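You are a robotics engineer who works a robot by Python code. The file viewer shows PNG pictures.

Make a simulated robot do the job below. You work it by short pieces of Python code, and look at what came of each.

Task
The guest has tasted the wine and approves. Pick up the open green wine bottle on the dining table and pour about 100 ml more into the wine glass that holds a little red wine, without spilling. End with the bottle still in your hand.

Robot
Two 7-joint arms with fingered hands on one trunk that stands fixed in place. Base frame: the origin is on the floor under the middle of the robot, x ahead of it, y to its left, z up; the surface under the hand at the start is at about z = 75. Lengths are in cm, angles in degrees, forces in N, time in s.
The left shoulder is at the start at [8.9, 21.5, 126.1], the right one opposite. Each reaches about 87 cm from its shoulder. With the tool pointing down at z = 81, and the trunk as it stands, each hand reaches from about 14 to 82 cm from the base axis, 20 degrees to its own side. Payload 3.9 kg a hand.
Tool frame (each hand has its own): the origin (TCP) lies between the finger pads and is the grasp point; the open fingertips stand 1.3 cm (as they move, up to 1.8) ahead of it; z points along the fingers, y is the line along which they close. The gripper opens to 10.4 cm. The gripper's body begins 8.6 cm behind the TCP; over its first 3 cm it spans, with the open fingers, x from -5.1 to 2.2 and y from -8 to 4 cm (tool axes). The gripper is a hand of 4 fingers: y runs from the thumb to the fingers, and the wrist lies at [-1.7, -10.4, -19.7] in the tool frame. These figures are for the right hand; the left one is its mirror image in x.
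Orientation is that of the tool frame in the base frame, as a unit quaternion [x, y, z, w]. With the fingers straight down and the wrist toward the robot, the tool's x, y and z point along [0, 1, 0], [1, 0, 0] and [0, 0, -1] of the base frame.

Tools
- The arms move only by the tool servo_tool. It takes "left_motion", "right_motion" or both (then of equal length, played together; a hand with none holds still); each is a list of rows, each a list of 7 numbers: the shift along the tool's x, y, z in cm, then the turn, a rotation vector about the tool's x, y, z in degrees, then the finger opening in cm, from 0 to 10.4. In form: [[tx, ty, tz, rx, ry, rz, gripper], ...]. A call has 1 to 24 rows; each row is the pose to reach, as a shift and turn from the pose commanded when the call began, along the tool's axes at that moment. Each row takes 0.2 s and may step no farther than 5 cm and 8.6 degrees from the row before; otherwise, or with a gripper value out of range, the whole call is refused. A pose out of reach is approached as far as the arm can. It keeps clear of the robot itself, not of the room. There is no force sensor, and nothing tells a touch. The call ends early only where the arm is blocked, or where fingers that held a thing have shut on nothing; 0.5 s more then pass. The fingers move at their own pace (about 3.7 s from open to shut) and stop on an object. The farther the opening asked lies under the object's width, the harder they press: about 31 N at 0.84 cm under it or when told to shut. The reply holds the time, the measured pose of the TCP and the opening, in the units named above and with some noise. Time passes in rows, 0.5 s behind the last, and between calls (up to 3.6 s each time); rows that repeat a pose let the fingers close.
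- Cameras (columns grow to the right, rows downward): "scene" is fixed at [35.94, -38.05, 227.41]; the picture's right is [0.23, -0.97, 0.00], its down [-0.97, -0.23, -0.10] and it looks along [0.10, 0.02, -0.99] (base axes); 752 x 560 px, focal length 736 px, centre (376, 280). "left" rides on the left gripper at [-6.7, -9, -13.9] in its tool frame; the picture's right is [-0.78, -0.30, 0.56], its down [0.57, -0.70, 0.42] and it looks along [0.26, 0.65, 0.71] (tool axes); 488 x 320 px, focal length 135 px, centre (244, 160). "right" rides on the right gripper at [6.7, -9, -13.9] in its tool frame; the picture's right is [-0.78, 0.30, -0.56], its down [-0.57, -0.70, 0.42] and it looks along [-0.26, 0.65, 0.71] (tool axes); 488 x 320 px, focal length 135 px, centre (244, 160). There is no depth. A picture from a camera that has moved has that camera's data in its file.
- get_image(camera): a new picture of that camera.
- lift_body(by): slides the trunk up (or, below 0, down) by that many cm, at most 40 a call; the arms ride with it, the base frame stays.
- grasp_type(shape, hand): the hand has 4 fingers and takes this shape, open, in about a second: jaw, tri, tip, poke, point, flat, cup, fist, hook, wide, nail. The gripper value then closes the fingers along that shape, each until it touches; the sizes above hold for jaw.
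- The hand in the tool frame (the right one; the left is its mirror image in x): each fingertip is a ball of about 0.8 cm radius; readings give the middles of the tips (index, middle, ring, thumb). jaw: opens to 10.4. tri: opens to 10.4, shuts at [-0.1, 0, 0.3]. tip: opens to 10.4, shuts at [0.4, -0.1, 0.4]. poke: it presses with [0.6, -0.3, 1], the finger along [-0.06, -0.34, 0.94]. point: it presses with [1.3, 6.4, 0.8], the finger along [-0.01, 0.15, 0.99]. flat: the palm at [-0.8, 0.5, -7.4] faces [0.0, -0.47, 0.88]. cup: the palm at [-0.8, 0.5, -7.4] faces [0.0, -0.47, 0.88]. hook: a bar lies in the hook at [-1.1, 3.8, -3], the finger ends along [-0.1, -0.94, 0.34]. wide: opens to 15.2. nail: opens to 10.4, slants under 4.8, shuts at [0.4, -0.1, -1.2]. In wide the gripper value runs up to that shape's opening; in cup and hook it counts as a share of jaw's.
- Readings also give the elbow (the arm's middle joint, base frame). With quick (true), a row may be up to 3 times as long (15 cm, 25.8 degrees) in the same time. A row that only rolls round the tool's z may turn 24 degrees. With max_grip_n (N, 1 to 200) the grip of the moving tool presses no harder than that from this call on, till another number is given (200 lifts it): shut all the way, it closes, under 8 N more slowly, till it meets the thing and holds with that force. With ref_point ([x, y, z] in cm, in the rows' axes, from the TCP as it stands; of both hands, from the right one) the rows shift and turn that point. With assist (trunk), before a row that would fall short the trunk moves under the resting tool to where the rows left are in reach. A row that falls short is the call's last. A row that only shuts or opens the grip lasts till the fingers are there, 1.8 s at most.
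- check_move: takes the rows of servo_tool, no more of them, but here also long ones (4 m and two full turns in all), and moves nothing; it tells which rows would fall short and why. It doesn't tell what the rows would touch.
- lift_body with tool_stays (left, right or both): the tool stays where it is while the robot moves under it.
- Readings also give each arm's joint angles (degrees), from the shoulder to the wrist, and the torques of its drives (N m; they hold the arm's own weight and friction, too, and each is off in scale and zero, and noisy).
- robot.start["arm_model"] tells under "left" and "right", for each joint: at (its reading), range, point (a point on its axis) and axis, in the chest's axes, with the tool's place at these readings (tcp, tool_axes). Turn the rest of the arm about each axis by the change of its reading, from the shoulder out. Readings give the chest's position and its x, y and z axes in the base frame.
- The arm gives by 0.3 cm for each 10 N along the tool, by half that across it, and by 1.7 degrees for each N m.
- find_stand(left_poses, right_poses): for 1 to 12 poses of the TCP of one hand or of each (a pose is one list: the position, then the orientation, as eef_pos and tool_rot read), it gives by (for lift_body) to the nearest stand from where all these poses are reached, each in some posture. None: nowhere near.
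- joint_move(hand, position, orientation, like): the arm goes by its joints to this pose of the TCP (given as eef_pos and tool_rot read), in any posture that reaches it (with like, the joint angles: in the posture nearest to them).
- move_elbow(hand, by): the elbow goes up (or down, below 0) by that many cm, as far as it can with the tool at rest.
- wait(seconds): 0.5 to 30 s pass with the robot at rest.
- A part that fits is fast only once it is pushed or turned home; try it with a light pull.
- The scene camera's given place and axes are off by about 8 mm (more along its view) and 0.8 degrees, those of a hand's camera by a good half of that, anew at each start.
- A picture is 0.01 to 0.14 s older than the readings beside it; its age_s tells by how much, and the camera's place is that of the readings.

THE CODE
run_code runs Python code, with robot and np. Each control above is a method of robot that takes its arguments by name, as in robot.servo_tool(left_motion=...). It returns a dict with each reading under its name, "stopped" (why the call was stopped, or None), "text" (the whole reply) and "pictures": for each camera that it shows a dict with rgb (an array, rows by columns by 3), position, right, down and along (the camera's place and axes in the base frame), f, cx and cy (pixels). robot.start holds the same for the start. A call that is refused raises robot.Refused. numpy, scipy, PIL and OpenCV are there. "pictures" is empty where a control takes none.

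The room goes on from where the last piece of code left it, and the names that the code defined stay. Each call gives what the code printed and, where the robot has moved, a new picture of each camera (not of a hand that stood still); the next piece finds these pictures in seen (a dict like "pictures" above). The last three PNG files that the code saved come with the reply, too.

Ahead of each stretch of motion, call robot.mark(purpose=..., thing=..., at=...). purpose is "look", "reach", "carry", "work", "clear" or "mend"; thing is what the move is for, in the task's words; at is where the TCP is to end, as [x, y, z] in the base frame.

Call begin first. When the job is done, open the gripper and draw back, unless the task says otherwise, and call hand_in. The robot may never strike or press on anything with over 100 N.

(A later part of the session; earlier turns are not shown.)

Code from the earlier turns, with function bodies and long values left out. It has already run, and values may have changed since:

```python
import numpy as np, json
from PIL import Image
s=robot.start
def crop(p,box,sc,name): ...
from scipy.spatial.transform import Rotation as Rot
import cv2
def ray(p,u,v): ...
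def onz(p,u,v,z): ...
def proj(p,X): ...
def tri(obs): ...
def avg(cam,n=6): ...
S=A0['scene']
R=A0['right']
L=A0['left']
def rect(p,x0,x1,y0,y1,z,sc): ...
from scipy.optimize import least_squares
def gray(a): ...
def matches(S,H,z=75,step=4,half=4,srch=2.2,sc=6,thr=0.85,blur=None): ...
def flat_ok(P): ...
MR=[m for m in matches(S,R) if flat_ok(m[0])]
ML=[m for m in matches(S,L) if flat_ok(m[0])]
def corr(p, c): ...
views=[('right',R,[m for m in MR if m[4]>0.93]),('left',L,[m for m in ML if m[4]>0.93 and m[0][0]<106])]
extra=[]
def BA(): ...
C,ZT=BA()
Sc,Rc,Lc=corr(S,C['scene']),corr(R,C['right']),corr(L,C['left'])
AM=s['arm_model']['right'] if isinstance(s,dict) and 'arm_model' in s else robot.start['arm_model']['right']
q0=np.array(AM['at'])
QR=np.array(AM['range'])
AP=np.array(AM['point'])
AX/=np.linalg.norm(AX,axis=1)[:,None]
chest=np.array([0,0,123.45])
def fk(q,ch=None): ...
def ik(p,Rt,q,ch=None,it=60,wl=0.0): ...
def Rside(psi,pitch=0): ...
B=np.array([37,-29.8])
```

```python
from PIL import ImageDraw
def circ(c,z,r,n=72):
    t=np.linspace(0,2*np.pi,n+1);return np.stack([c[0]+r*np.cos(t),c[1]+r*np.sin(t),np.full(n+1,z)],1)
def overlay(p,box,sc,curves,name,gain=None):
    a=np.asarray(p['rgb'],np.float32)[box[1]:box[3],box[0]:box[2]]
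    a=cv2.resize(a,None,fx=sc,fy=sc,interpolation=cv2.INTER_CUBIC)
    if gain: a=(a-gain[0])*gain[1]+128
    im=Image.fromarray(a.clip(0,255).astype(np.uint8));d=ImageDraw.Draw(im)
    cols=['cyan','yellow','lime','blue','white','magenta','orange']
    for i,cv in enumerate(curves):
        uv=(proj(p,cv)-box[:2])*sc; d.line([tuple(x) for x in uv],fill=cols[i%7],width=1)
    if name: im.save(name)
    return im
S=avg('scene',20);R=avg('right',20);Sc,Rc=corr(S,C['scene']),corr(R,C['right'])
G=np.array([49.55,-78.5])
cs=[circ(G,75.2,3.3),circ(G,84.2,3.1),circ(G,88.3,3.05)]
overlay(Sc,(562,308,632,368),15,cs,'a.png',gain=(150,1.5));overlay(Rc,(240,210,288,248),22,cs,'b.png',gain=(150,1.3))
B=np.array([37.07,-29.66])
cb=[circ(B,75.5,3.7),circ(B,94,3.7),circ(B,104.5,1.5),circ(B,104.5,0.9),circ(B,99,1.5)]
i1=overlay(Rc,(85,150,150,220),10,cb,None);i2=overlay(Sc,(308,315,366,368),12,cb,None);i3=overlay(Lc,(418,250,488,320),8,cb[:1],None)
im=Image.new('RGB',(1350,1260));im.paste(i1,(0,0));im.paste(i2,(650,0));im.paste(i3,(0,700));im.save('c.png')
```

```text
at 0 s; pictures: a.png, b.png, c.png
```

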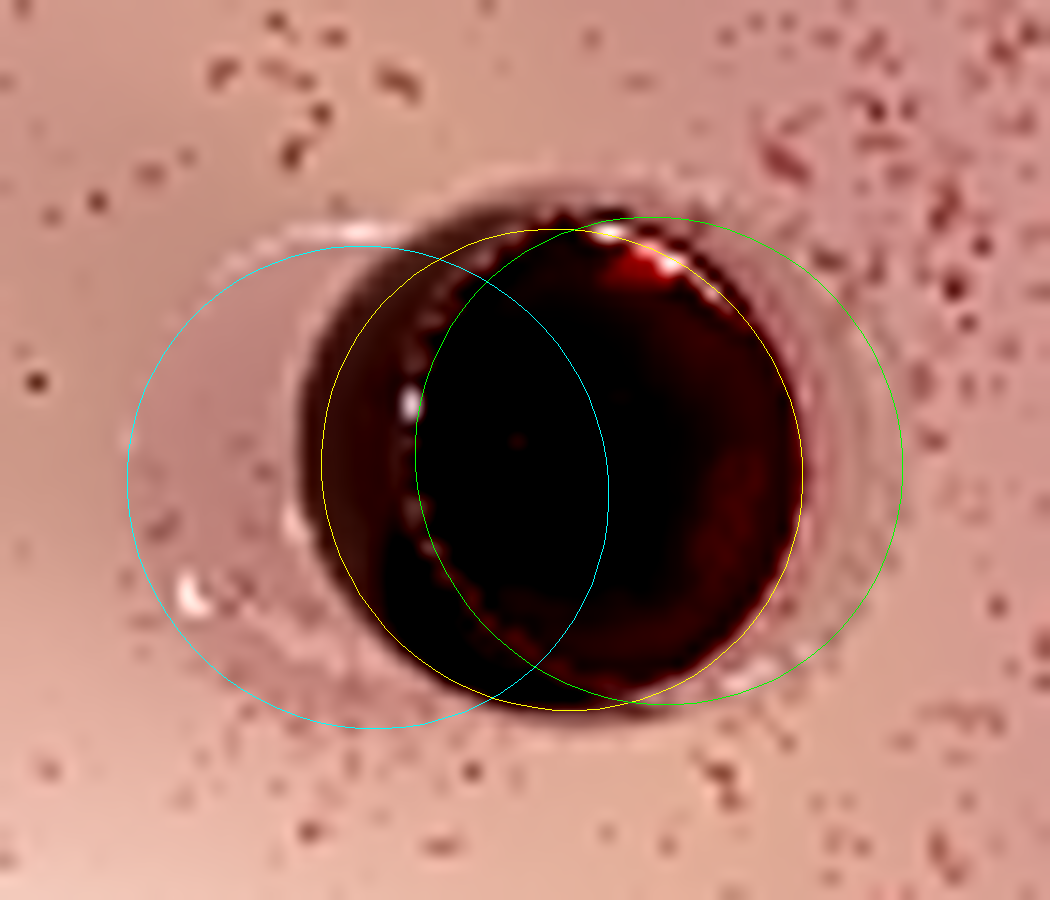

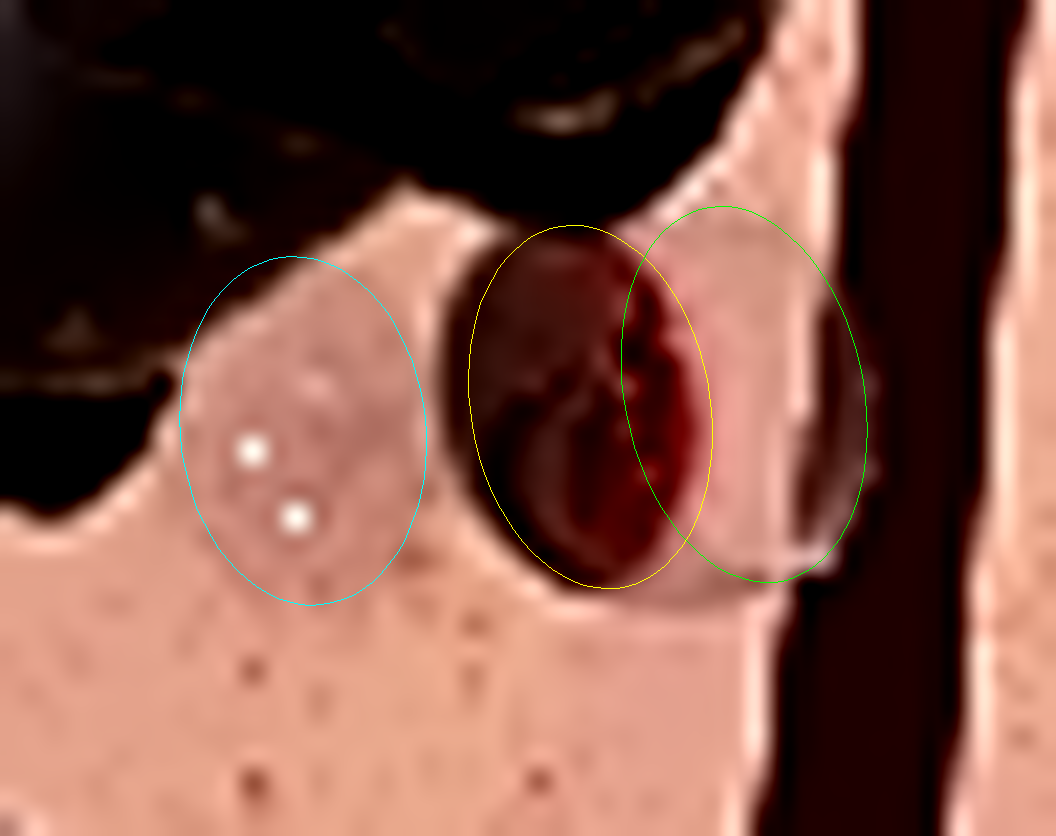

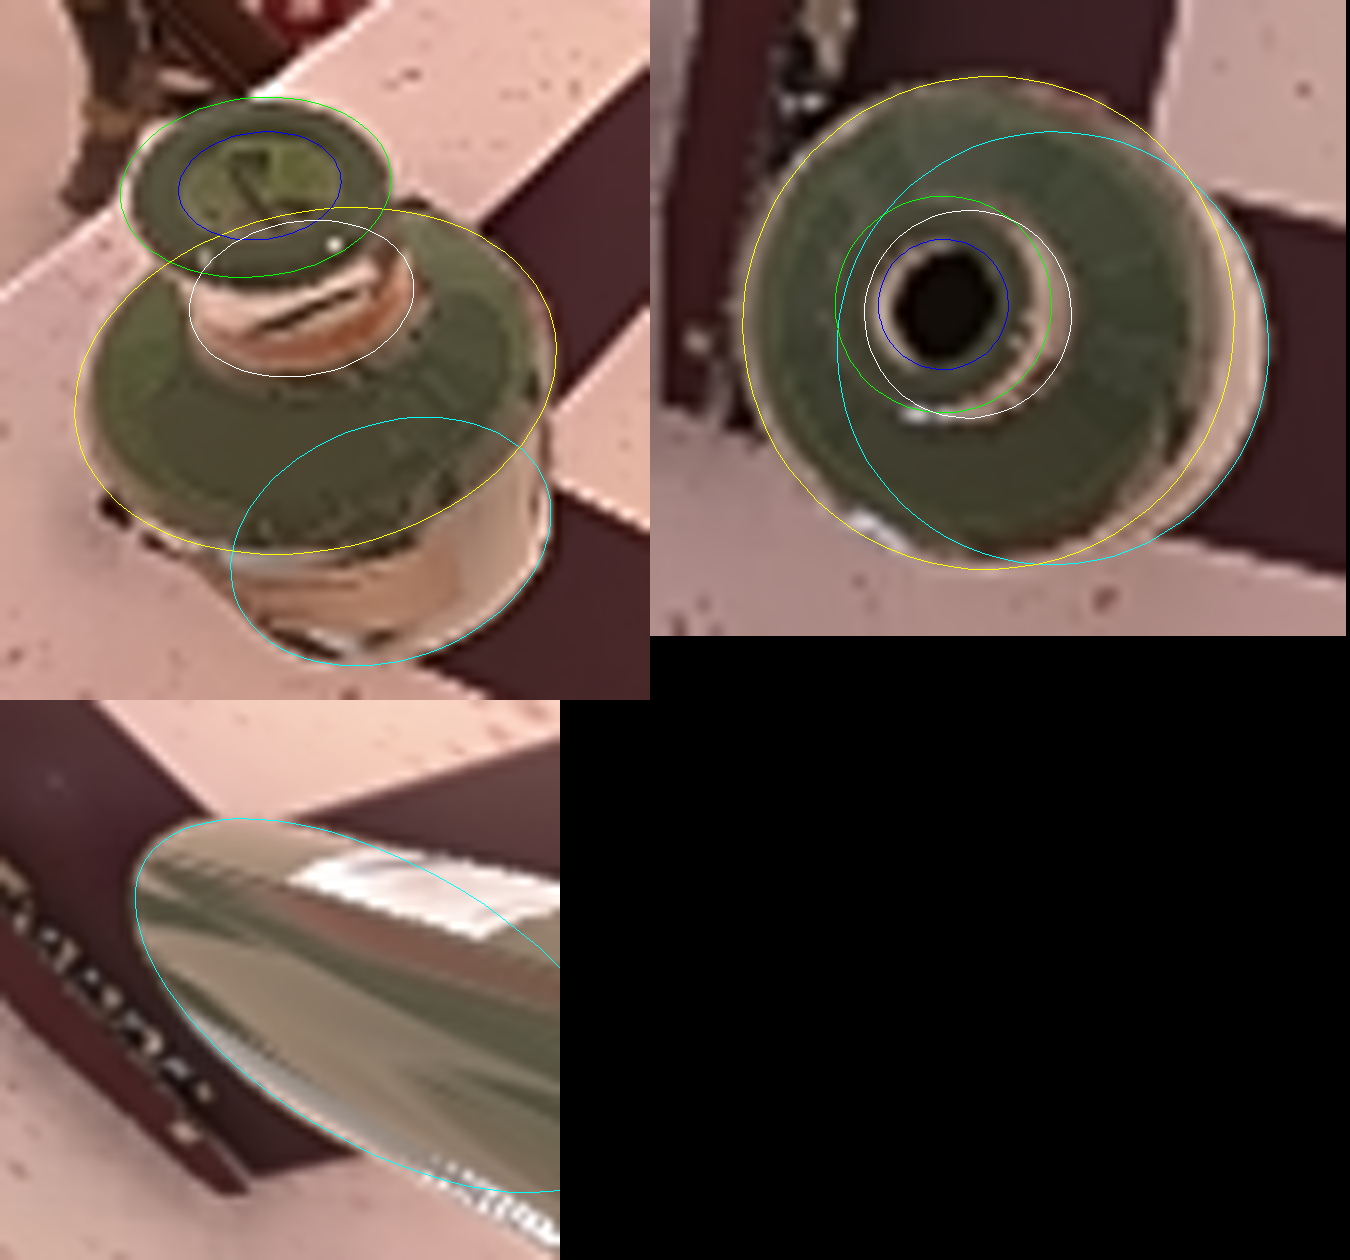

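```python
G=np.array([49.6,-78.5]);ZR=88.3
CAMP=np.array([6.7,-9,-13.9])
Rt0=Rot.from_quat(robot.start['right_tool_rot']).as_matrix()
CAMR=Rt0.T@np.stack([R['right'],R['down'],R['along']],1)
def handcam(p,Rt):
    M=Rt@CAMR
    return dict(position=p+Rt@CAMP,right=M[:,0],down=M[:,1],along=M[:,2],f=134.9,cx=244,cy=160)
def Rpour(beta,gam,th):
    # bottle tips toward azimuth beta; gam: tipping direction in tool frame (0=-y, 90=+z)
    R0=Rside(beta-90+gam)
    ax=np.array([-np.sin(np.radians(beta)),np.cos(np.radians(beta)),0])
    return Rot.from_rotvec(ax*np.radians(th)).as_matrix()@R0
MT=np.array([16.3,0,-2.3])
qg=np.array([-38,2,22,117,112,-52,-7.])
for gam in (20,37,55):
  for beta in (-40,-20,0,20,40):
    q=qg.copy();o=[]
    for th,zz in ((0,110),(40,99),(60,93.5),(80,92),(92,91.5)):
        Rt=Rpour(beta,gam,th);d=np.array([np.cos(np.radians(beta)),np.sin(np.radians(beta))])
        m=np.r_[G-d*(14 if th==0 else 4 if th==40 else 1),zz];p=m-Rt@MT
        q,e,pts=ik(p,Rt,q,wl=0.2,it=100)
        if th in(0,80):
            hc=handcam(p,Rt)
            o.append(f"{q.round(0)} e{e:.1f} el{pts[3].round(0)} wr{pts[5].round(0)}"+(f" cam{hc['position'].round(0)} uv{proj(hc,np.r_[G,86.5]).round(0)}" if th else ''))
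    print(gam,beta,*o)
```

```text
20 -40 [ 46.  35.  49.  17.  83. 106.  17.] e1.3 el[ 29. -36. 108.] wr[ 53. -56.  93.] [ 47.  35.  65.   4.  50. 106. -49.] e3.3 el[ 29. -38. 111.] wr[ 49. -54.  87.] cam[ 51. -62.  86.] uv[ 47. 126.]
20 -20 [38. 13. 73. 58. 59. 71.  4.] e0.0 el[ 27. -29. 103.] wr[ 47. -56.  92.] [ 23.   6.  62.  66.  52.  65. -63.] e0.0 el[ 20. -27.  98.] wr[ 39. -54.  85.] cam[ 45. -62.  86.] uv[ 47. 126.]
20 0 [25. 10. 67. 74. 76. 47. -5.] e0.0 el[ 21. -29.  99.] wr[ 39. -59.  92.] [ 11.  11.  58.  70.  56.  44. -53.] e0.0 el[ 15. -30.  96.] wr[ 32. -59.  85.] cam[ 40. -65.  86.] uv[ 47. 126.]
20 20 [ 20.  15.  72.  74.  89.  20. -13.] e0.0 el[ 18. -32.  98.] wr[ 33. -63.  92.] [  6.  25.  50.  53.  44.  35. -22.] e0.0 el[ 12. -37.  99.] wr[ 26. -66.  85.] cam[ 36. -69.  86.] uv[ 47. 126.]
20 40 [  7.  34.  56.  58. 102.   8.   0.] e0.0 el[ 12. -40. 101.] wr[ 29. -70.  92.] [  9.  57. -26.  25.  90.  50.   9.] e2.5 el[ 16. -44. 107.] wr[ 23. -73.  88.] cam[ 33. -74.  86.] uv[ 47. 126.]
37 -40 [42. 10. 74. 56. 55. 78.  6.] e0.0 el[ 29. -28. 104.] wr[ 50. -53.  92.] [ 42.   3.  78.  65.  51.  74. -74.] e0.0 el[ 28. -24. 103.] wr[ 48. -51.  91.] cam[ 51. -61.  90.] uv[ 68. 131.]
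37 -20 [23.  4. 62. 80. 77. 55. -7.] e0.0 el[ 20. -26.  98.] wr[ 41. -54.  92.] [ 21.  -0.  64.  85.  76.  52. -86.] e0.0 el[ 19. -24.  97.] wr[ 39. -53.  91.] cam[ 45. -61.  90.] uv[ 68. 131.]
37 0 [ 12.   8.  63.  85.  97.  30. -16.] e0.0 el[ 15. -29.  96.] wr[ 33. -58.  92.] [ 37.   3.  95.  83.  39.   9. -64.] e0.0 el[ 25. -25. 101.] wr[ 31. -58.  91.] cam[ 39. -64.  90.] uv[ 68. 131.]
37 20 [ -6.  29.  47.  74. 121.  20.  -8.] e0.0 el[  6. -38.  99.] wr[ 28. -65.  92.] [ 17.  17.  74.  67.  20.   2. -22.] e0.0 el[ 17. -33.  98.] wr[ 25. -66.  91.] cam[ 35. -68.  90.] uv[ 68. 131.]
37 40 [ 16.  35.  80.  49.  86. -27.  -6.] e0.0 el[ 15. -41. 103.] wr[ 24. -73.  92.] [  15.   58.   94.    8.  105.  -37. -120.] e0.0 el[ 13. -48. 111.] wr[ 22. -75.  91.] cam[ 32. -74.  90.] uv[ 68. 131.]
55 -40 [24.  1. 57. 81. 75. 63. -6.] e0.0 el[ 21. -24.  98.] wr[ 44. -50.  92.] [ 46.  -2.  85.  84.  68.  61. -92.] e0.0 el[ 29. -21. 104.] wr[ 46. -51.  97.] cam[ 50. -61.  95.] uv[ 88. 131.]
55 -20 [  7.   4.  53.  92.  99.  41. -15.] e0.0 el[ 12. -27.  95.] wr[ 35. -54.  92.] [  13.    4.   60.   96.  114.   58. -111.] e0.0 el[ 15. -27.  96.] wr[ 37. -54.  97.] cam[ 44. -61.  95.] uv[ 88. 131.]
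55 0 [-11.  22.  46.  87. 124.  26. -12.] e0.0 el[  3. -35.  98.] wr[ 27. -60.  92.] [ -10.   24.   48.   90.  149.   49. -112.] e0.0 el[  4. -36.  98.] wr[ 29. -60.  97.] cam[ 38. -64.  95.] uv[ 88. 131.]
55 20 [-11.  35.  43.  71.  96.   4.  26.] e0.0 el[  3. -40. 101.] wr[ 22. -69.  92.] [-27.  68.  14.  70. 162.  32. -73.] e3.9 el[  1. -49. 114.] wr[ 24. -69.  97.] cam[ 34. -69.  95.] uv[ 88. 131.]
55 40 [ 15.  51.  84.  26.  89. -48. -15.] e1.4 el[ 13. -48. 111.] wr[ 21. -77.  93.] [ 168.  145.  102.    4.   -5.   62. -170.] e44.2 el[  4. -47. 115.] wr[  6. -80. 103.] cam[ 32. -75.  95.] uv[ 88. 131.]
at 0 s; pictures: none, as the robot has not moved
```

```python
from scipy.spatial.transform import Slerp
cmdP=np.array([39.57,-45.88,117.4]);cmdR=np.array([[0,1,0],[1,0,0],[0,0,-1.]]).T
def mkrows(poses,g,P=None,Rm=None):
    P=cmdP if P is None else P;Rm=cmdR if Rm is None else Rm
    gs=g if hasattr(g,'__len__') else [g]*len(poses)
    return [[float(v) for v in np.r_[Rm.T@(p-P),np.degrees(Rot.from_matrix(Rm.T@r).as_rotvec()),gg]] for (p,r),gg in zip(poses,gs)]
def steps(poses):
    ps=[(cmdP,cmdR)]+list(poses)
    return np.array([[np.linalg.norm(b[0]-a[0]),np.degrees(Rot.from_matrix(a[1].T@b[1]).magnitude())] for a,b in zip(ps,ps[1:])])
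def meas(r): return np.array(r['right_eef_pos']),Rot.from_quat(r['right_tool_rot']).as_matrix()
def go(poses,g,show=True,**kw):
    global cmdP,cmdR,last
    r=robot.servo_tool(right_motion=mkrows(poses,g),**kw);last=r
    cmdP,cmdR=poses[-1]
    p,Rm=meas(r)
    if show or r['stopped']:
        print('stopped',r['stopped'],'t',r['clock'],'pos',p,'err',p-cmdP,'rot err',np.degrees(Rot.from_matrix(Rm@cmdR.T).as_rotvec()),'w',r['right_grip_width'])
        print(' q',r['right_joint angles'],'tq',r['right_joint torques'],'el',r['right_elbow'],'chest',r['chest position'],'tips',r['right_fingertips'])
    return r
def ease(t): t=np.clip(t,0,1);return t*t*(3-2*t)
def bez(P,t):
    P=[np.array(p,float) for p in P]
    while len(P)>1:P=[a+(b-a)*t for a,b in zip(P,P[1:])]
    return P[0]
B=np.array([37.05,-29.7]);Rg=Rside(65);ZG=87.4
pre=np.r_[B,ZG]-Rg[:,2]*6.0
sl=Slerp([0,1],Rot.from_matrix([cmdR,Rg]))
N=20;path=[]
for i in range(1,N+1):
    u=ease(i/N)
    path.append((bez([cmdP,cmdP+[-2,0,-12],pre-Rg[:,2]*9+[1.5,0,1],pre],u),sl(ease(i/(N-2))).as_matrix()))
print(steps(path).max(0))
HP=np.array([[1.2,5.9,.3],[-1.1,6,.4],[-3.5,6,0],[0,-6,.1],[6.7,-9,-13.9],[0,-6,-4],[-5,0,-8],[2,0,-8]])
q=q0.copy()
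for p,r in path:
    W=p+HP@r.T;q,e,pts=ik(p,r,q,wl=0.02,it=15)
    print(p,'clear',(np.hypot(*(W[:,:2]-B).T)-4.5).min().round(1),q.round(0),pts[3].round(0),pts[5].round(0))
print(robot.check_move(right_motion=mkrows(path+[(np.r_[B,ZG]+Rg[:,2]*2.3,Rg)],10.4))['text'])
```

```text
[2.92 7.69]
[ 39.53 -45.88 117.14] clear 7.2 [  -8.   58.   49.  132.   75. -103.   16.] [  6. -48. 110.] [ 29. -48. 137.]
[ 39.39 -45.87 116.38] clear 7.7 [ -11.   58.   50.  132.   77. -100.   17.] [  5. -48. 110.] [ 29. -48. 136.]
[ 39.17 -45.85 115.16] clear 8.4 [-14.  56.  51. 133.  78. -97.  17.] [  3. -47. 109.] [ 28. -49. 134.]
[ 38.85 -45.79 113.52] clear 9.5 [-17.  53.  52. 133.  80. -94.  17.] [  2. -47. 108.] [ 27. -51. 132.]
[ 38.43 -45.68 111.49] clear 10.8 [-20.  48.  52. 132.  81. -91.  17.] [  0. -45. 107.] [ 27. -52. 129.]
[ 37.91 -45.49 109.14] clear 11.5 [-22.  43.  52. 132.  83. -88.  16.] [ -1. -43. 105.] [ 25. -54. 126.]
[ 37.33 -45.2  106.54] clear 11.2 [-24.  38.  52. 131.  85. -85.  14.] [ -3. -41. 104.] [ 24. -55. 122.]
[ 36.69 -44.79 103.79] clear 10.8 [-26.  32.  51. 129.  87. -82.  12.] [ -4. -39. 102.] [ 23. -56. 117.]
[ 36.04 -44.25 100.99] clear 10.3 [-27.  26.  50. 127.  90. -80.  10.] [ -5. -36. 101.] [ 22. -56. 113.]
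[ 35.43 -43.57  98.28] clear 9.8 [-28.  21.  49. 123.  93. -79.   7.] [ -6. -34. 100.] [ 20. -57. 108.]
[ 34.89 -42.75  95.74] clear 9.2 [-28.  17.  48. 120.  97. -78.   4.] [ -6. -32.  99.] [ 19. -57. 103.]
[ 34.45 -41.81  93.49] clear 8.5 [-28.  13.  47. 116. 100. -77.   2.] [ -6. -30.  98.] [ 18. -56.  99.]
[ 34.15 -40.77  91.59] clear 7.8 [-28.  10.  46. 112. 103. -77.  -0.] [ -6. -29.  98.] [ 17. -55.  95.]
[ 33.98 -39.67  90.08] clear 7.0 [-28.   7.  45. 109. 106. -77.  -2.] [ -6. -27.  98.] [ 17. -54.  92.]
[ 33.95 -38.56  88.96] clear 6.2 [-28.   5.  44. 107. 108. -77.  -3.] [ -6. -26.  97.] [ 17. -52.  89.]
[ 34.03 -37.51  88.21] clear 5.4 [-28.   3.  43. 105. 110. -76.  -3.] [ -5. -25.  97.] [ 16. -51.  87.]
[ 34.18 -36.56  87.75] clear 4.8 [-28.   2.  42. 105. 111. -76.  -4.] [ -5. -25.  97.] [ 16. -50.  86.]
[ 34.34 -35.81  87.52] clear 4.3 [-29.   2.  41. 105. 111. -75.  -4.] [ -6. -24.  97.] [ 17. -49.  86.]
[ 34.47 -35.31  87.42] clear 3.9 [-29.   1.  40. 105. 111. -74.  -4.] [ -6. -24.  97.] [ 17. -49.  86.]
[ 34.51 -35.14  87.4 ] clear 3.7 [-29.   1.  39. 106. 111. -74.  -5.] [ -6. -24.  97.] [ 17. -49.  86.]
every row is in reach
right fingertips at the last pose, as now bent (base frame): [[43.5, -29.9, 88.6], [43.6, -29.8, 86.3], [43.4, -30.2, 83.9], [32.6, -25.0, 87.4]]
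at 0 s; pictures: scene
```

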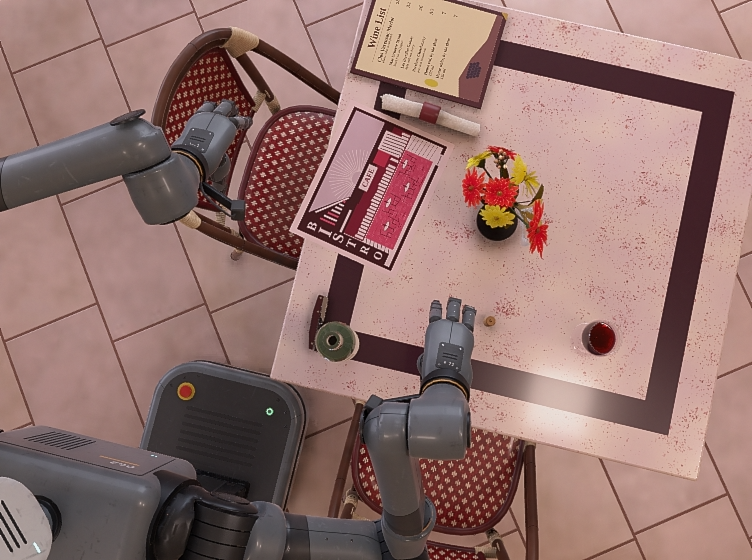

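```python
robot.mark(purpose="reach",thing="the open green wine bottle",at=[float(v) for v in np.r_[B,ZG]+Rg[:,2]*2.3])
r=go(path,10.4)
print(r['text'])
```

```text
stopped None t 4.3 pos [ 34.42 -35.35  87.52] err [-0.09 -0.21  0.12] rot err [-0.09 -0.16 -0.  ] w 10.37
 q [-35.0, 11.5, 31.2, 104.2, 122.4, -65.1, -9.6] tq [-0.66, 5.62, 4.43, 7.9, 1.01, -0.26, -0.13] el [-8.85, -28.42, 99.26] chest [0.03, -0.14, 123.46] tips [[1.11, 5.93, 0.28], [-1.19, 6.03, 0.39], [-3.5, 6.0, -0.03], [0.0, -6.04, 0.14]]
clock: 4.3
left_eef_pos: [59.95, -9.42, 120.54]
left_tool_rot: [0.707, 0.707, 0.0, 0.0]
left_grip_width: 10.38
left_shape: jaw
left_fingertips: [[-1.19, 5.84, 0.35], [1.12, 6.03, 0.4], [3.49, 6.06, -0.03], [0.04, -5.91, 0.06]]
left_joint angles: [109.1, 33.2, -76.0, 70.9, -101.7, 80.9, -117.7]
left_joint torques: [15.88, 6.43, 10.04, -2.99, 0.2, -0.36, -0.12]
left_elbow: [35.66, 23.84, 137.45]
right_eef_pos: [34.42, -35.35, 87.52]
right_tool_rot: [0.596, 0.381, 0.597, -0.379]
right_grip_width: 10.37
right_shape: jaw
right_fingertips: [[1.11, 5.93, 0.28], [-1.19, 6.03, 0.39], [-3.5, 6.0, -0.03], [0.0, -6.04, 0.14]]
right_joint angles: [-35.0, 11.5, 31.2, 104.2, 122.4, -65.1, -9.6]
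right_joint torques: [-0.66, 5.62, 4.43, 7.9, 1.01, -0.26, -0.13]
right_elbow: [-8.85, -28.42, 99.26]
right joints allow a turn about the tool's z of: [190.0, -80.0]
trunk travel left (down, up): [-68.8, 25.2]
chest position: [0.03, -0.14, 123.46]
chest axes: [[1.0, 0.0, -0.0001], [0.0, 1.0, 0.0001], [0.0001, -0.0001, 1.0]]
at 4 s; pictures: scene, right
```

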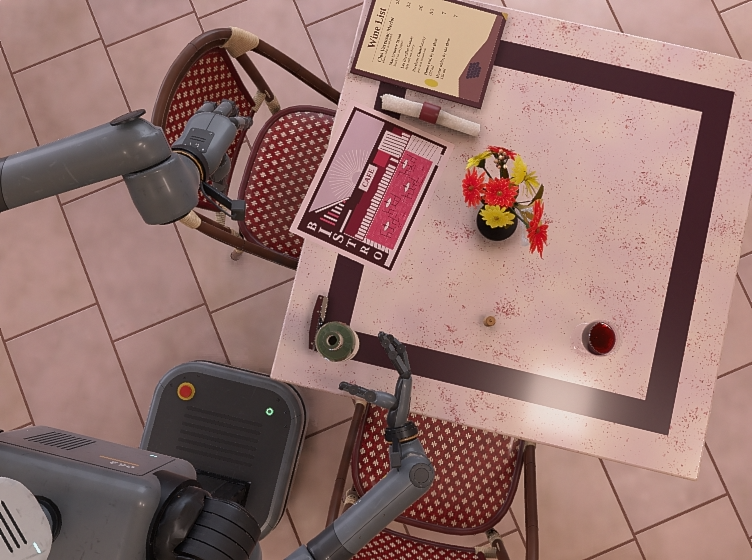

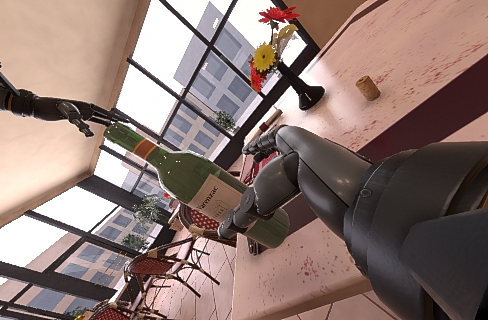

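```python
R1=avg('right',10);S1=avg('scene',10)
R1c,S1c=corr(R1,C['right']),corr(S1,C['scene'])
print(R1['position'],handcam(cmdP,cmdR)['position'])
tq_free=np.array(last['right_joint torques']);q_free=np.array(last['right_joint angles'])
def virt(p,target,f,W,H,up=(0,0,1),level=True):
    o=np.array(p['position']);a=np.array(target,float)-o;up=np.array(up,float)
    if level:a=a-up*(a@up)
    a/=np.linalg.norm(a);rt=np.cross(a,up);rt/=np.linalg.norm(rt);dn=np.cross(a,rt)
    v=dict(position=o,right=rt,down=dn,along=a,f=f,cx=0,cy=0);c=proj(v,target);v['cx']=W/2-c[0];v['cy']=H/2-c[1]
    U,V=np.meshgrid(np.arange(W)+.5,np.arange(H)+.5)
    X=o+a+rt*((U-v['cx'])/f)[...,None]+dn*((V-v['cy'])/f)[...,None]
    uv=proj(p,X).astype(np.float32)-.5
    v['rgb']=cv2.remap(np.asarray(p['rgb'],np.float32),uv[...,0],uv[...,1],cv2.INTER_CUBIC).clip(0,255)
    return v
def sil(p,c,prof):
    o=np.array(p['position'])[:2];d=o-c;D=np.linalg.norm(d);d/=D;n=np.array([-d[1],d[0]])
    return [np.array([np.r_[c+r*(d*r/D+sg*n*np.sqrt(1-(r/D)**2)),z] for z,r in prof]) for sg in(1,-1)]
v=virt(R1c,np.r_[B,90],650,600,1100)
prof=[(75,3.7),(93,3.7),(97.5,1.5),(104.5,1.5)]
overlay(v,(0,0,600,1100),1,sil(v,B,prof)+[circ(B,104.5,1.45),circ(B,75,3.7)],'a.png')
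tips=[cmdP+cmdR@np.array(t) for t in last['right_fingertips']]
overlay(S1c,(305,310,425,430),9,[circ(t,t[2],.8) for t in tips]+[circ(B,ZG,3.7),circ(cmdP-cmdR[:,2]*2.3,ZG,3.7)],'b.png')
```

```text
[ 20.37 -44.1   94.13] [ 20.48 -43.93  94.1 ]
at 4 s; pictures: a.png, b.png
```

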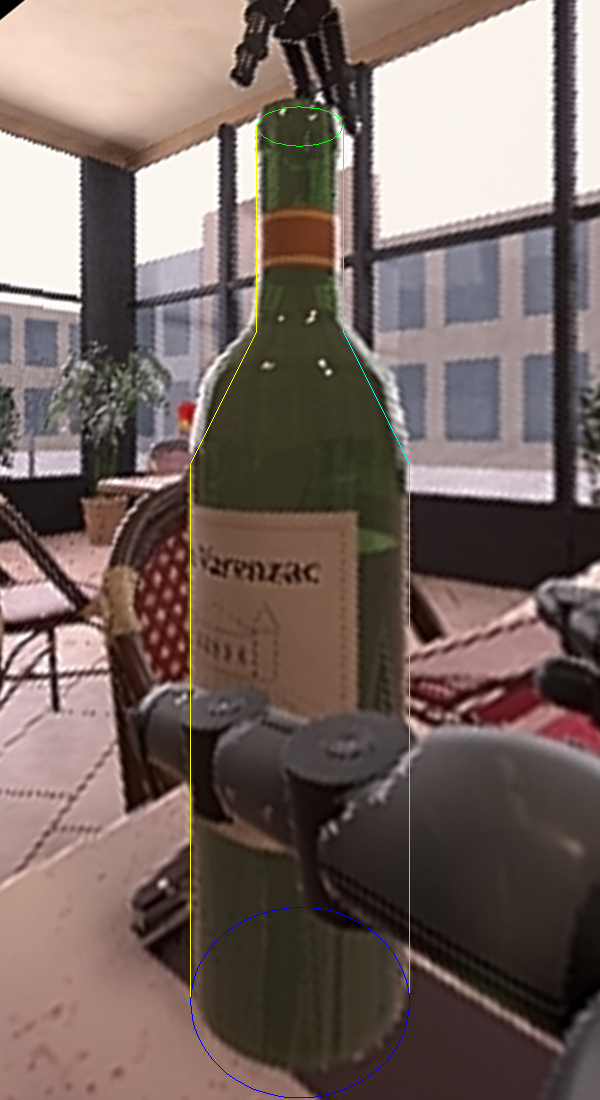

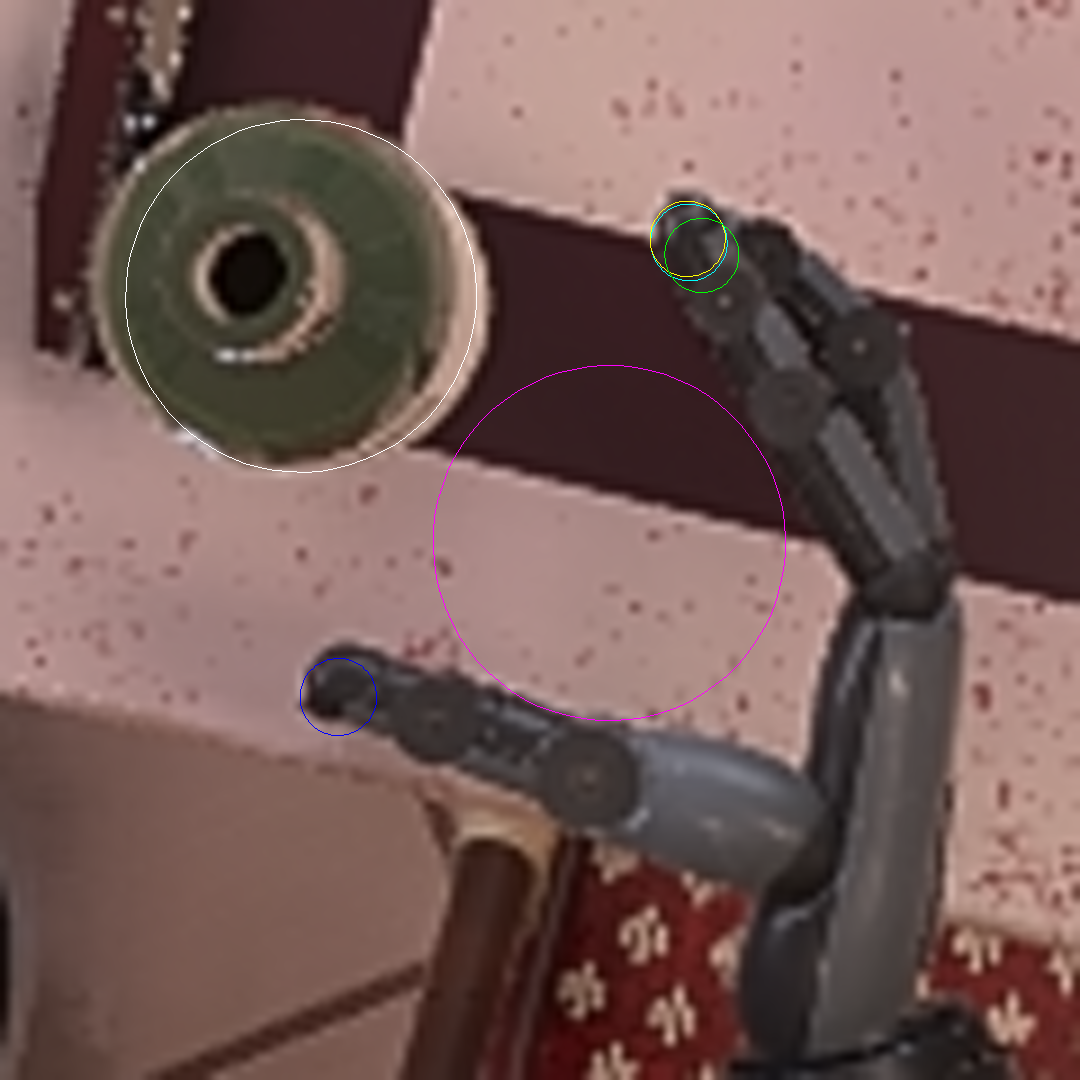

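```python
ZG=86.7
pg=np.r_[B,ZG]+Rg[:,2]*1.1
p0=cmdP.copy()
path=[(p0+(pg-p0)*ease(i/7),Rg) for i in range(1,8)]
r=go(path+[(pg,Rg)]*2,[10.4]*7+[0,0])
R2=avg('right',8);S2=avg('scene',8)
R2c,S2c=corr(R2,C['right']),corr(S2,C['scene'])
tips=[cmdP+cmdR@np.array(t) for t in last['right_fingertips']]
overlay(S2c,(300,295,400,395),10,[circ(t,t[2],.8) for t in tips]+[circ(B,104.5,.9)],'b.png')
v=virt(R2c,np.r_[B,90],500,600,1100)
overlay(v,(0,0,600,1100),1,sil(v,B,prof)+[circ(B,104.5,1.45),circ(B,75,3.7)],'a.png')
```

```text
stopped None t 8.7 pos [ 37.61 -28.59  86.85] err [0.1  0.11 0.15] rot err [-0.2  -0.13 -0.11] w 6.5
 q [-36.8, 13.6, 19.0, 109.0, 123.5, -52.5, -13.4] tq [-0.41, 4.36, 4.15, 8.0, 0.8, -0.14, -0.07] el [-9.31, -28.8, 99.95] chest [0.06, -0.12, 123.45] tips [[1.05, 3.39, 0.34], [-1.07, 3.58, 0.31], [-3.31, 3.7, 0.0], [0.04, -4.41, 0.3]]
at 9 s; pictures: scene, right, b.png, a.png
```

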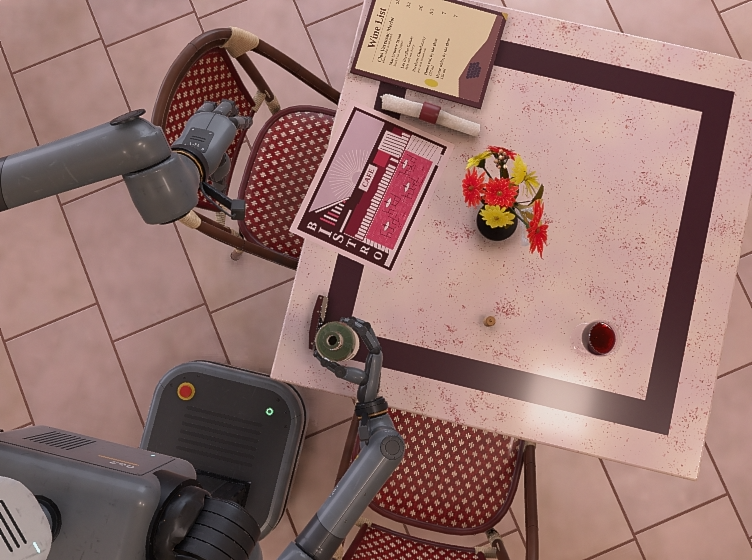

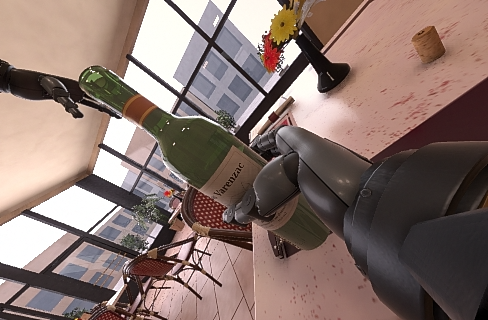

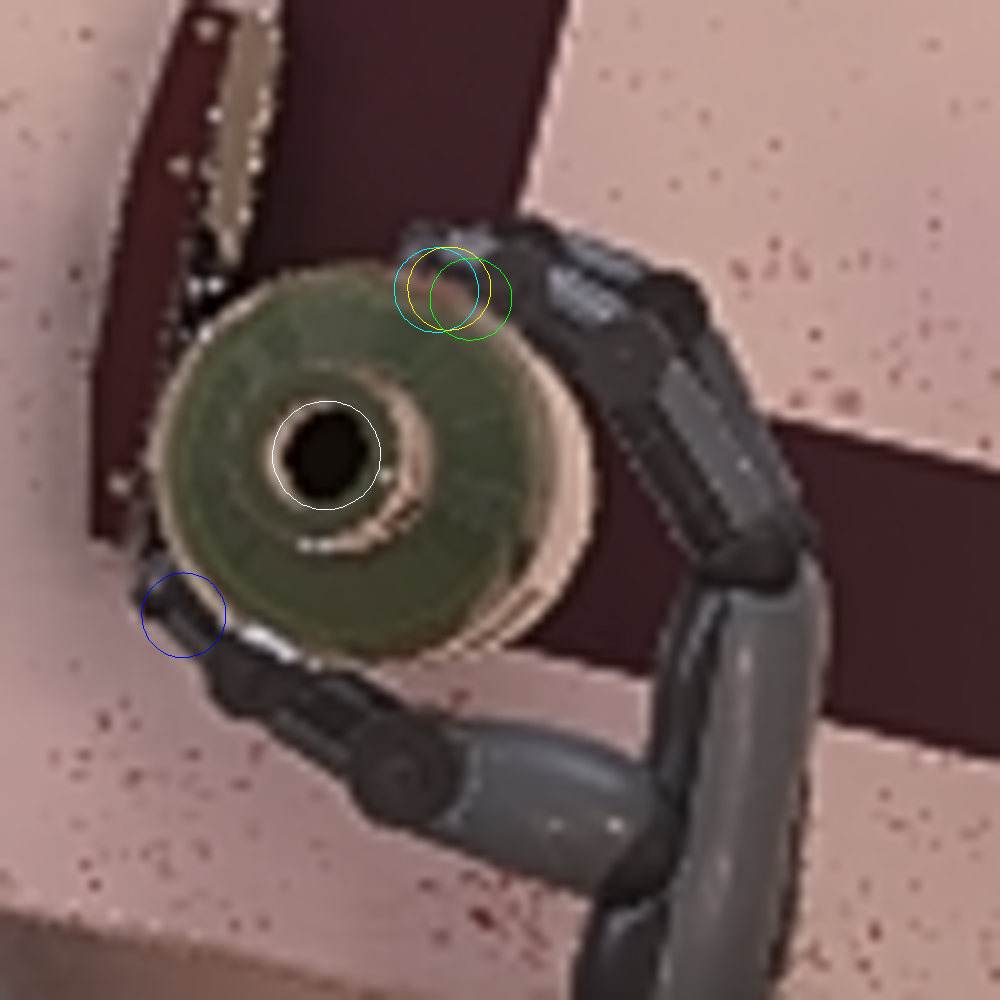

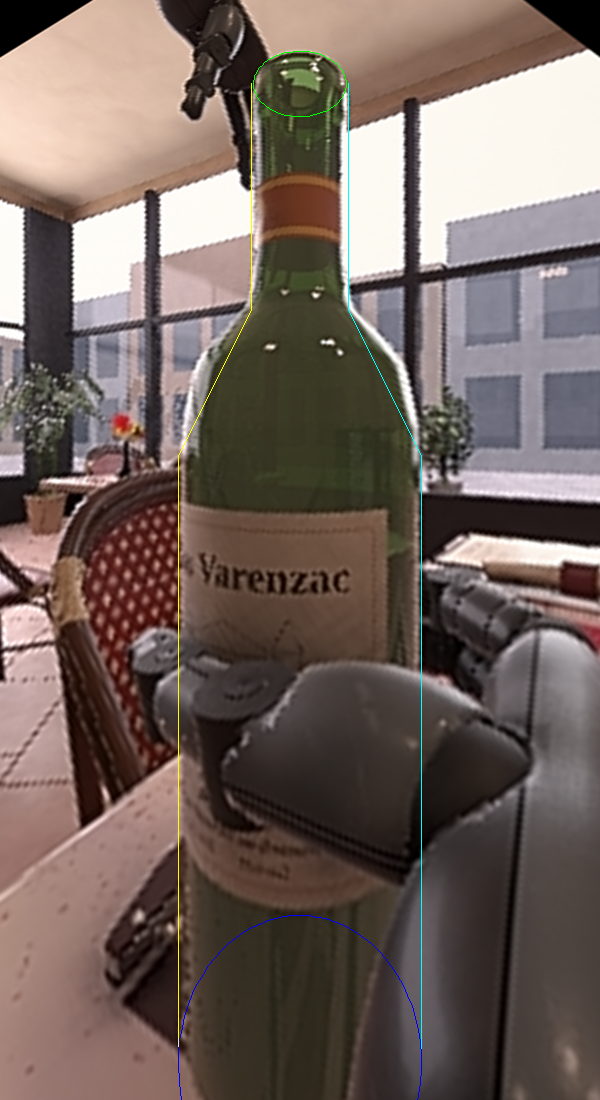

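```python
tq_free=np.array(last['right_joint torques']);q_free=np.array(last['right_joint angles'])
MT=np.array([17.7,-0.2,-1.3])
def pourpose(beta,gam,th,back,zz):
    Rt=Rpour(beta,gam,th);d=np.array([np.cos(np.radians(beta)),np.sin(np.radians(beta))])
    return np.r_[G-d*back,zz]-Rt@MT,Rt
for beta,gam in ((-10,30),(-20,30),(0,30)):
    pe,Re=pourpose(beta,gam,86,1,91.5)
    ps=[(cmdP+[0,0,6],cmdR),(np.array([38,-52,93.]),Rside(0)),(pe+[0,0,2],Rpour(beta,gam,0)),(pe+[0,0,1],Rpour(beta,gam,45)),(pe,Re),pourpose(beta,gam,100,1,91.5)]
    print(beta,gam,pe,robot.check_move(right_motion=mkrows(ps,0))['text'])
    q=q_free.copy();prev=(cmdP,cmdR)
    for p,r_ in ps:
        s_=Slerp([0,1],Rot.from_matrix([prev[1],r_]))
        for u in np.linspace(.1,1,10): q,e,pts=ik(prev[0]+(p-prev[0])*u,s_(u).as_matrix(),q,wl=0.02,it=10)
        prev=(p,r_);print('  ',q.round(0),round(e,2),pts[3].round(0),pts[5].round(0),handcam(p,r_)['position'].round(0),proj(handcam(p,r_),np.r_[G,86]).round(0))
```

```text
-10 30 [ 31.05 -76.47  89.79] every row is in reach
right fingertips at the last pose, as now bent (base frame): [[32.2, -78.8, 96.7], [30.2, -78.5, 97.1], [28.2, -77.9, 97.9], [30.8, -74.5, 90.2]]
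   [-39.   9.  23. 122. 115. -53.  -1.] 0.0 [-11. -27. 100.] [ 20. -42.  91.] [ 23. -37.  99.] [ 679. -216.]
   [-43.  10.  21. 124. 108.  14.   7.] 0.0 [-12. -26. 101.] [ 18. -42.  91.] [ 24. -43. 100.] [265. 141.]
   [ -1.  13.  43.  88. 103.  64.  -6.] 0.0 [  9. -31.  96.] [ 34. -54.  90.] [ 35. -60.  98.] [196. 370.]
   [ -0.   9.  45.  90.  95.  60. -50.] 0.0 [  9. -29.  95.] [ 33. -54.  90.] [ 39. -61.  95.] [ 37. 308.]
   [  1.   8.  47.  91.  92.  54. -90.] 0.0 [ 10. -29.  95.] [ 33. -54.  90.] [ 41. -61.  89.] [ 33. 122.]
   [   2.    7.   50.   99.   97.   50. -114.] 0.0 [ 10. -28.  95.] [ 34. -54.  95.] [ 40. -61.  92.] [ 16. 108.]
-20 30 [ 31.68 -73.28  89.79] every row is in reach
right fingertips at the last pose, as now bent (base frame): [[32.5, -75.8, 96.7], [30.5, -75.1, 97.1], [28.6, -74.2, 97.9], [31.8, -71.3, 90.2]]
   [-39.   9.  23. 122. 115. -53.  -1.] 0.0 [-11. -27. 100.] [ 20. -42.  91.] [ 23. -37.  99.] [ 679. -216.]
   [-43.  10.  21. 124. 108.  14.   7.] 0.0 [-12. -26. 101.] [ 18. -42.  91.] [ 24. -43. 100.] [265. 141.]
   [ 6. 10. 42. 85. 95. 76. -6.] 0.0 [ 12. -29.  96.] [ 39. -52.  90.] [ 38. -58.  98.] [196. 370.]
   [  8.   5.  47.  87.  86.  70. -50.] 0.0 [ 13. -27.  95.] [ 38. -52.  90.] [ 42. -60.  95.] [ 37. 308.]
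   [ 10.   4.  49.  88.  81.  63. -90.] 0.0 [ 14. -26.  95.] [ 38. -52.  90.] [ 44. -60.  89.] [ 33. 122.]
   [  11.    2.   52.   96.   83.   58. -113.] 0.0 [ 15. -25.  96.] [ 38. -52.  95.] [ 44. -60.  92.] [ 16. 108.]
0 30 [ 30.98 -79.73  89.79] every row is in reach
right fingertips at the last pose, as now bent (base frame): [[32.5, -81.8, 96.7], [30.5, -81.9, 97.1], [28.4, -81.6, 97.9], [30.4, -77.8, 90.2]]
   [-39.   9.  23. 122. 115. -53.  -1.] 0.0 [-11. -27. 100.] [ 20. -42.  91.] [ 23. -37.  99.] [ 679. -216.]
   [-43.  10.  21. 124. 108.  14.   7.] 0.0 [-12. -26. 101.] [ 18. -42.  91.] [ 24. -43. 100.] [265. 141.]
   [ -6.  17.  44.  87. 110.  53.  -6.] 0.0 [  6. -33.  96.] [ 30. -57.  90.] [ 32. -63.  98.] [196. 370.]
   [ -6.  15.  45.  89. 103.  49. -47.] 0.0 [  6. -32.  96.] [ 29. -57.  90.] [ 36. -63.  95.] [ 37. 308.]
   [ -6.  14.  46.  89. 100.  44. -87.] 0.0 [  6. -32.  96.] [ 29. -57.  90.] [ 38. -63.  89.] [ 33. 122.]
   [  -6.   14.   48.   97.  109.   42. -113.] 0.0 [  6. -32.  96.] [ 30. -57.  95.] [ 38. -63.  92.] [ 16. 108.]
at 9 s; pictures: scene
```

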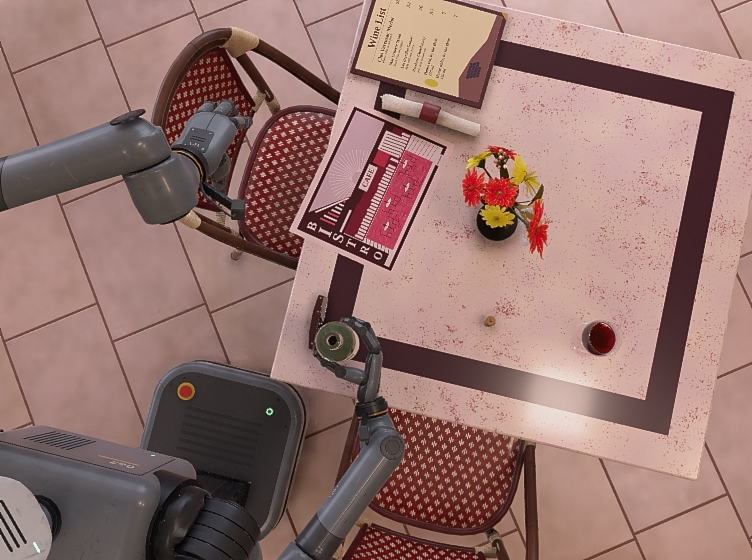

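```python
BETA,GAM=-5,35
pe,Re=pourpose(BETA,GAM,86,1,91.5)
robot.mark(purpose="carry",thing="the open green wine bottle",at=[float(v) for v in pe+[0,0,1]])
p0=cmdP.copy()
path=[(p0+np.array([0.3*ease(i/7)**2,-1.5*ease(i/7)**3,6.5*ease(i/7)]),Rg) for i in range(1,8)]
r=go(path,0)
R3=avg('right',8);S3=avg('scene',8)
def toolcam(p):
    q=handcam(np.zeros(3),np.eye(3));q['rgb']=p['rgb'];return corr(q,C['right'])
def bview(p): return virt(toolcam(p),np.array([4,-.2,-1.3]),480,420,1000,up=(1,0,0))
Image.fromarray(np.hstack([bview(R2)['rgb'],bview(R3)['rgb']]).astype(np.uint8)).save('a.png')
x,Rm,pts,axs=fk(np.array(last['right_joint angles']))
J=np.cross(axs,x+Rm@np.array([0,-.2,-1.3])-pts)[:,2]/100
print(J,np.array(last['right_joint torques'])-tq_free)
```

```text
stopped None t 11.0 pos [ 37.81 -30.3   93.08] err [-0.   -0.1  -0.12] rot err [ 0.13 -0.21 -0.14] w 6.43
 q [-40.5, 17.4, 22.3, 119.5, 123.3, -48.9, -3.7] tq [2.43, 4.59, 5.64, 11.94, 2.67, -0.39, 0.11] el [-10.84, -30.38, 101.31] chest [0.05, -0.21, 123.4] tips [[1.05, 3.39, 0.34], [-1.05, 3.44, 0.37], [-3.28, 3.62, -0.04], [0.04, -4.41, 0.3]]
[ 0.29  0.01  0.13  0.39  0.18 -0.01  0.03] [ 2.84  0.23  1.49  3.94  1.87 -0.25  0.18]
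at 11 s; pictures: scene, right, a.png
```

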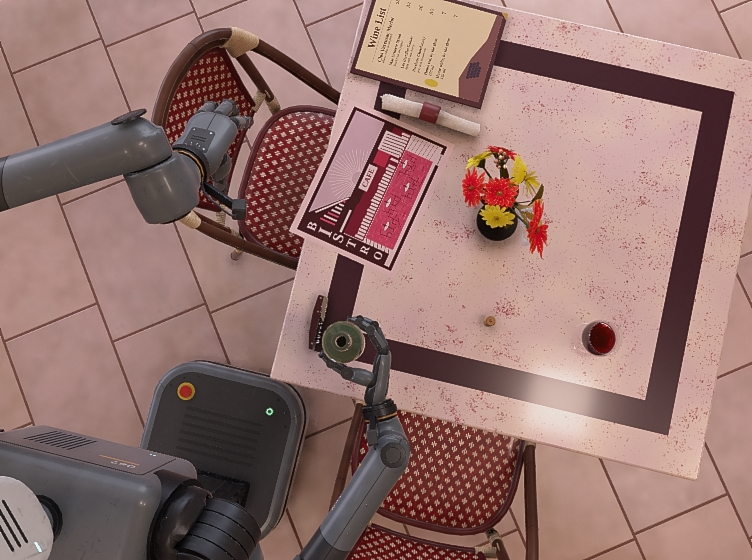

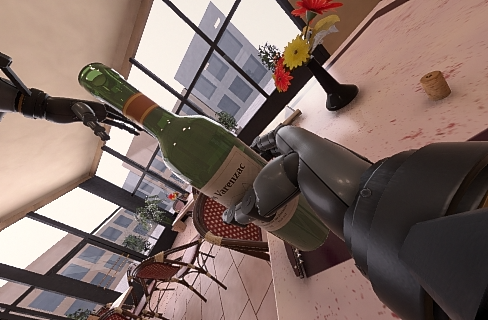

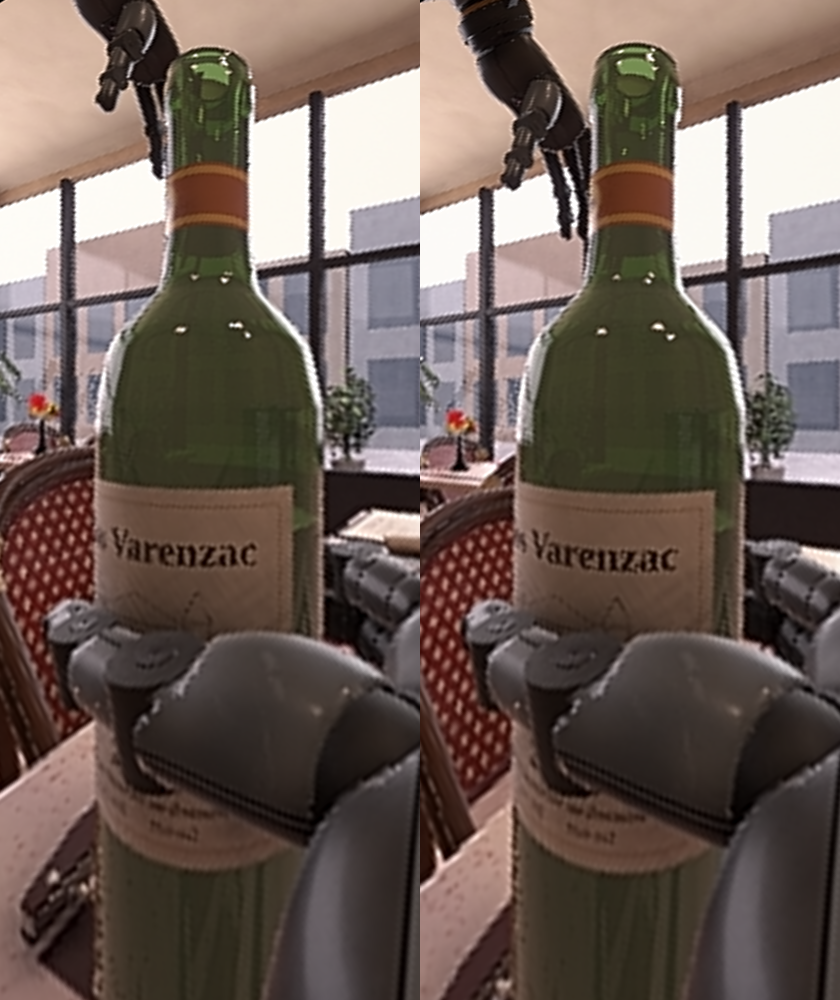

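```python
def trap(t,a=0.25):
    t=np.clip(t,0,1);v=1/(1-a)
    if t<a:return v*t*t/(2*a)
    if t>1-a:return 1-v*(1-t)**2/(2*a)
    return v*(t-a/2)
p0=cmdP.copy();p1=pe+[0,0,1.0]
N=24;path=[]
for i in range(1,N+1):
    u=trap(i/N,.22)
    psi=65+(BETA-90+GAM-65)*u
    th=55*ease((i/N-0.35)/0.65)
    path.append((bez([p0,p0+[2,-14,1],p1+[6,16,2],p1],u),Rpour(psi+90-GAM,GAM,th)))
print(steps(path).max(0))
print(np.array([np.r_[p+r_@MT,p+r_@np.array([-11.8,-.2,-1.3])] for p,r_ in path])[::3])
ck=robot.check_move(right_motion=mkrows(path,0))['text'];print(ck)
if ck.startswith('every row') and steps(path).max(0)[1]<8.55:
    r=go(path,0)
    R4=avg('right',12);S4=avg('scene',12);r4=last
    Image.fromarray(np.hstack([bview(R3)['rgb'],bview(R4)['rgb']]).astype(np.uint8)).save('a.png')
```

```text
[2.76 8.51]
[[ 37.1  -31.5  110.91  37.1  -31.5   81.41]
 [ 37.29 -34.62 111.09  37.29 -34.62  81.59]
 [ 37.27 -41.14 111.22  37.27 -41.14  81.72]
 [ 36.88 -47.85 111.05  36.61 -48.63  81.56]
 [ 37.92 -52.97 110.35  34.2  -57.54  81.45]
 [ 41.01 -59.21 108.34  29.73 -65.93  81.93]
 [ 43.99 -68.62 105.02  24.72 -72.3   82.99]
 [ 45.04 -76.49 102.04  21.65 -75.48  84.09]]
every row is in reach
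right fingertips at the last pose, as now bent (base frame): [[30.1, -80.3, 93.4], [28.4, -80.2, 92.2], [26.4, -79.8, 91.2], [33.3, -76.0, 87.6]]
stopped None t 16.2 pos [ 30.98 -78.11  90.58] err [ 0.03 -0.06 -0.1 ] rot err [-0.27  0.02 -0.14] w 6.27
 q [-13.8, 22.7, 35.0, 93.2, 116.8, 61.6, -59.2] tq [5.7, 15.14, 6.81, 12.78, -2.65, -0.4, 0.15] el [2.29, -34.92, 98.18] chest [0.1, -0.11, 123.41] tips [[0.97, 3.32, 0.33], [-1.13, 3.31, 0.44], [-3.28, 3.49, 0.12], [-0.06, -4.46, 0.3]]
at 16 s; pictures: scene, right, a.png
```

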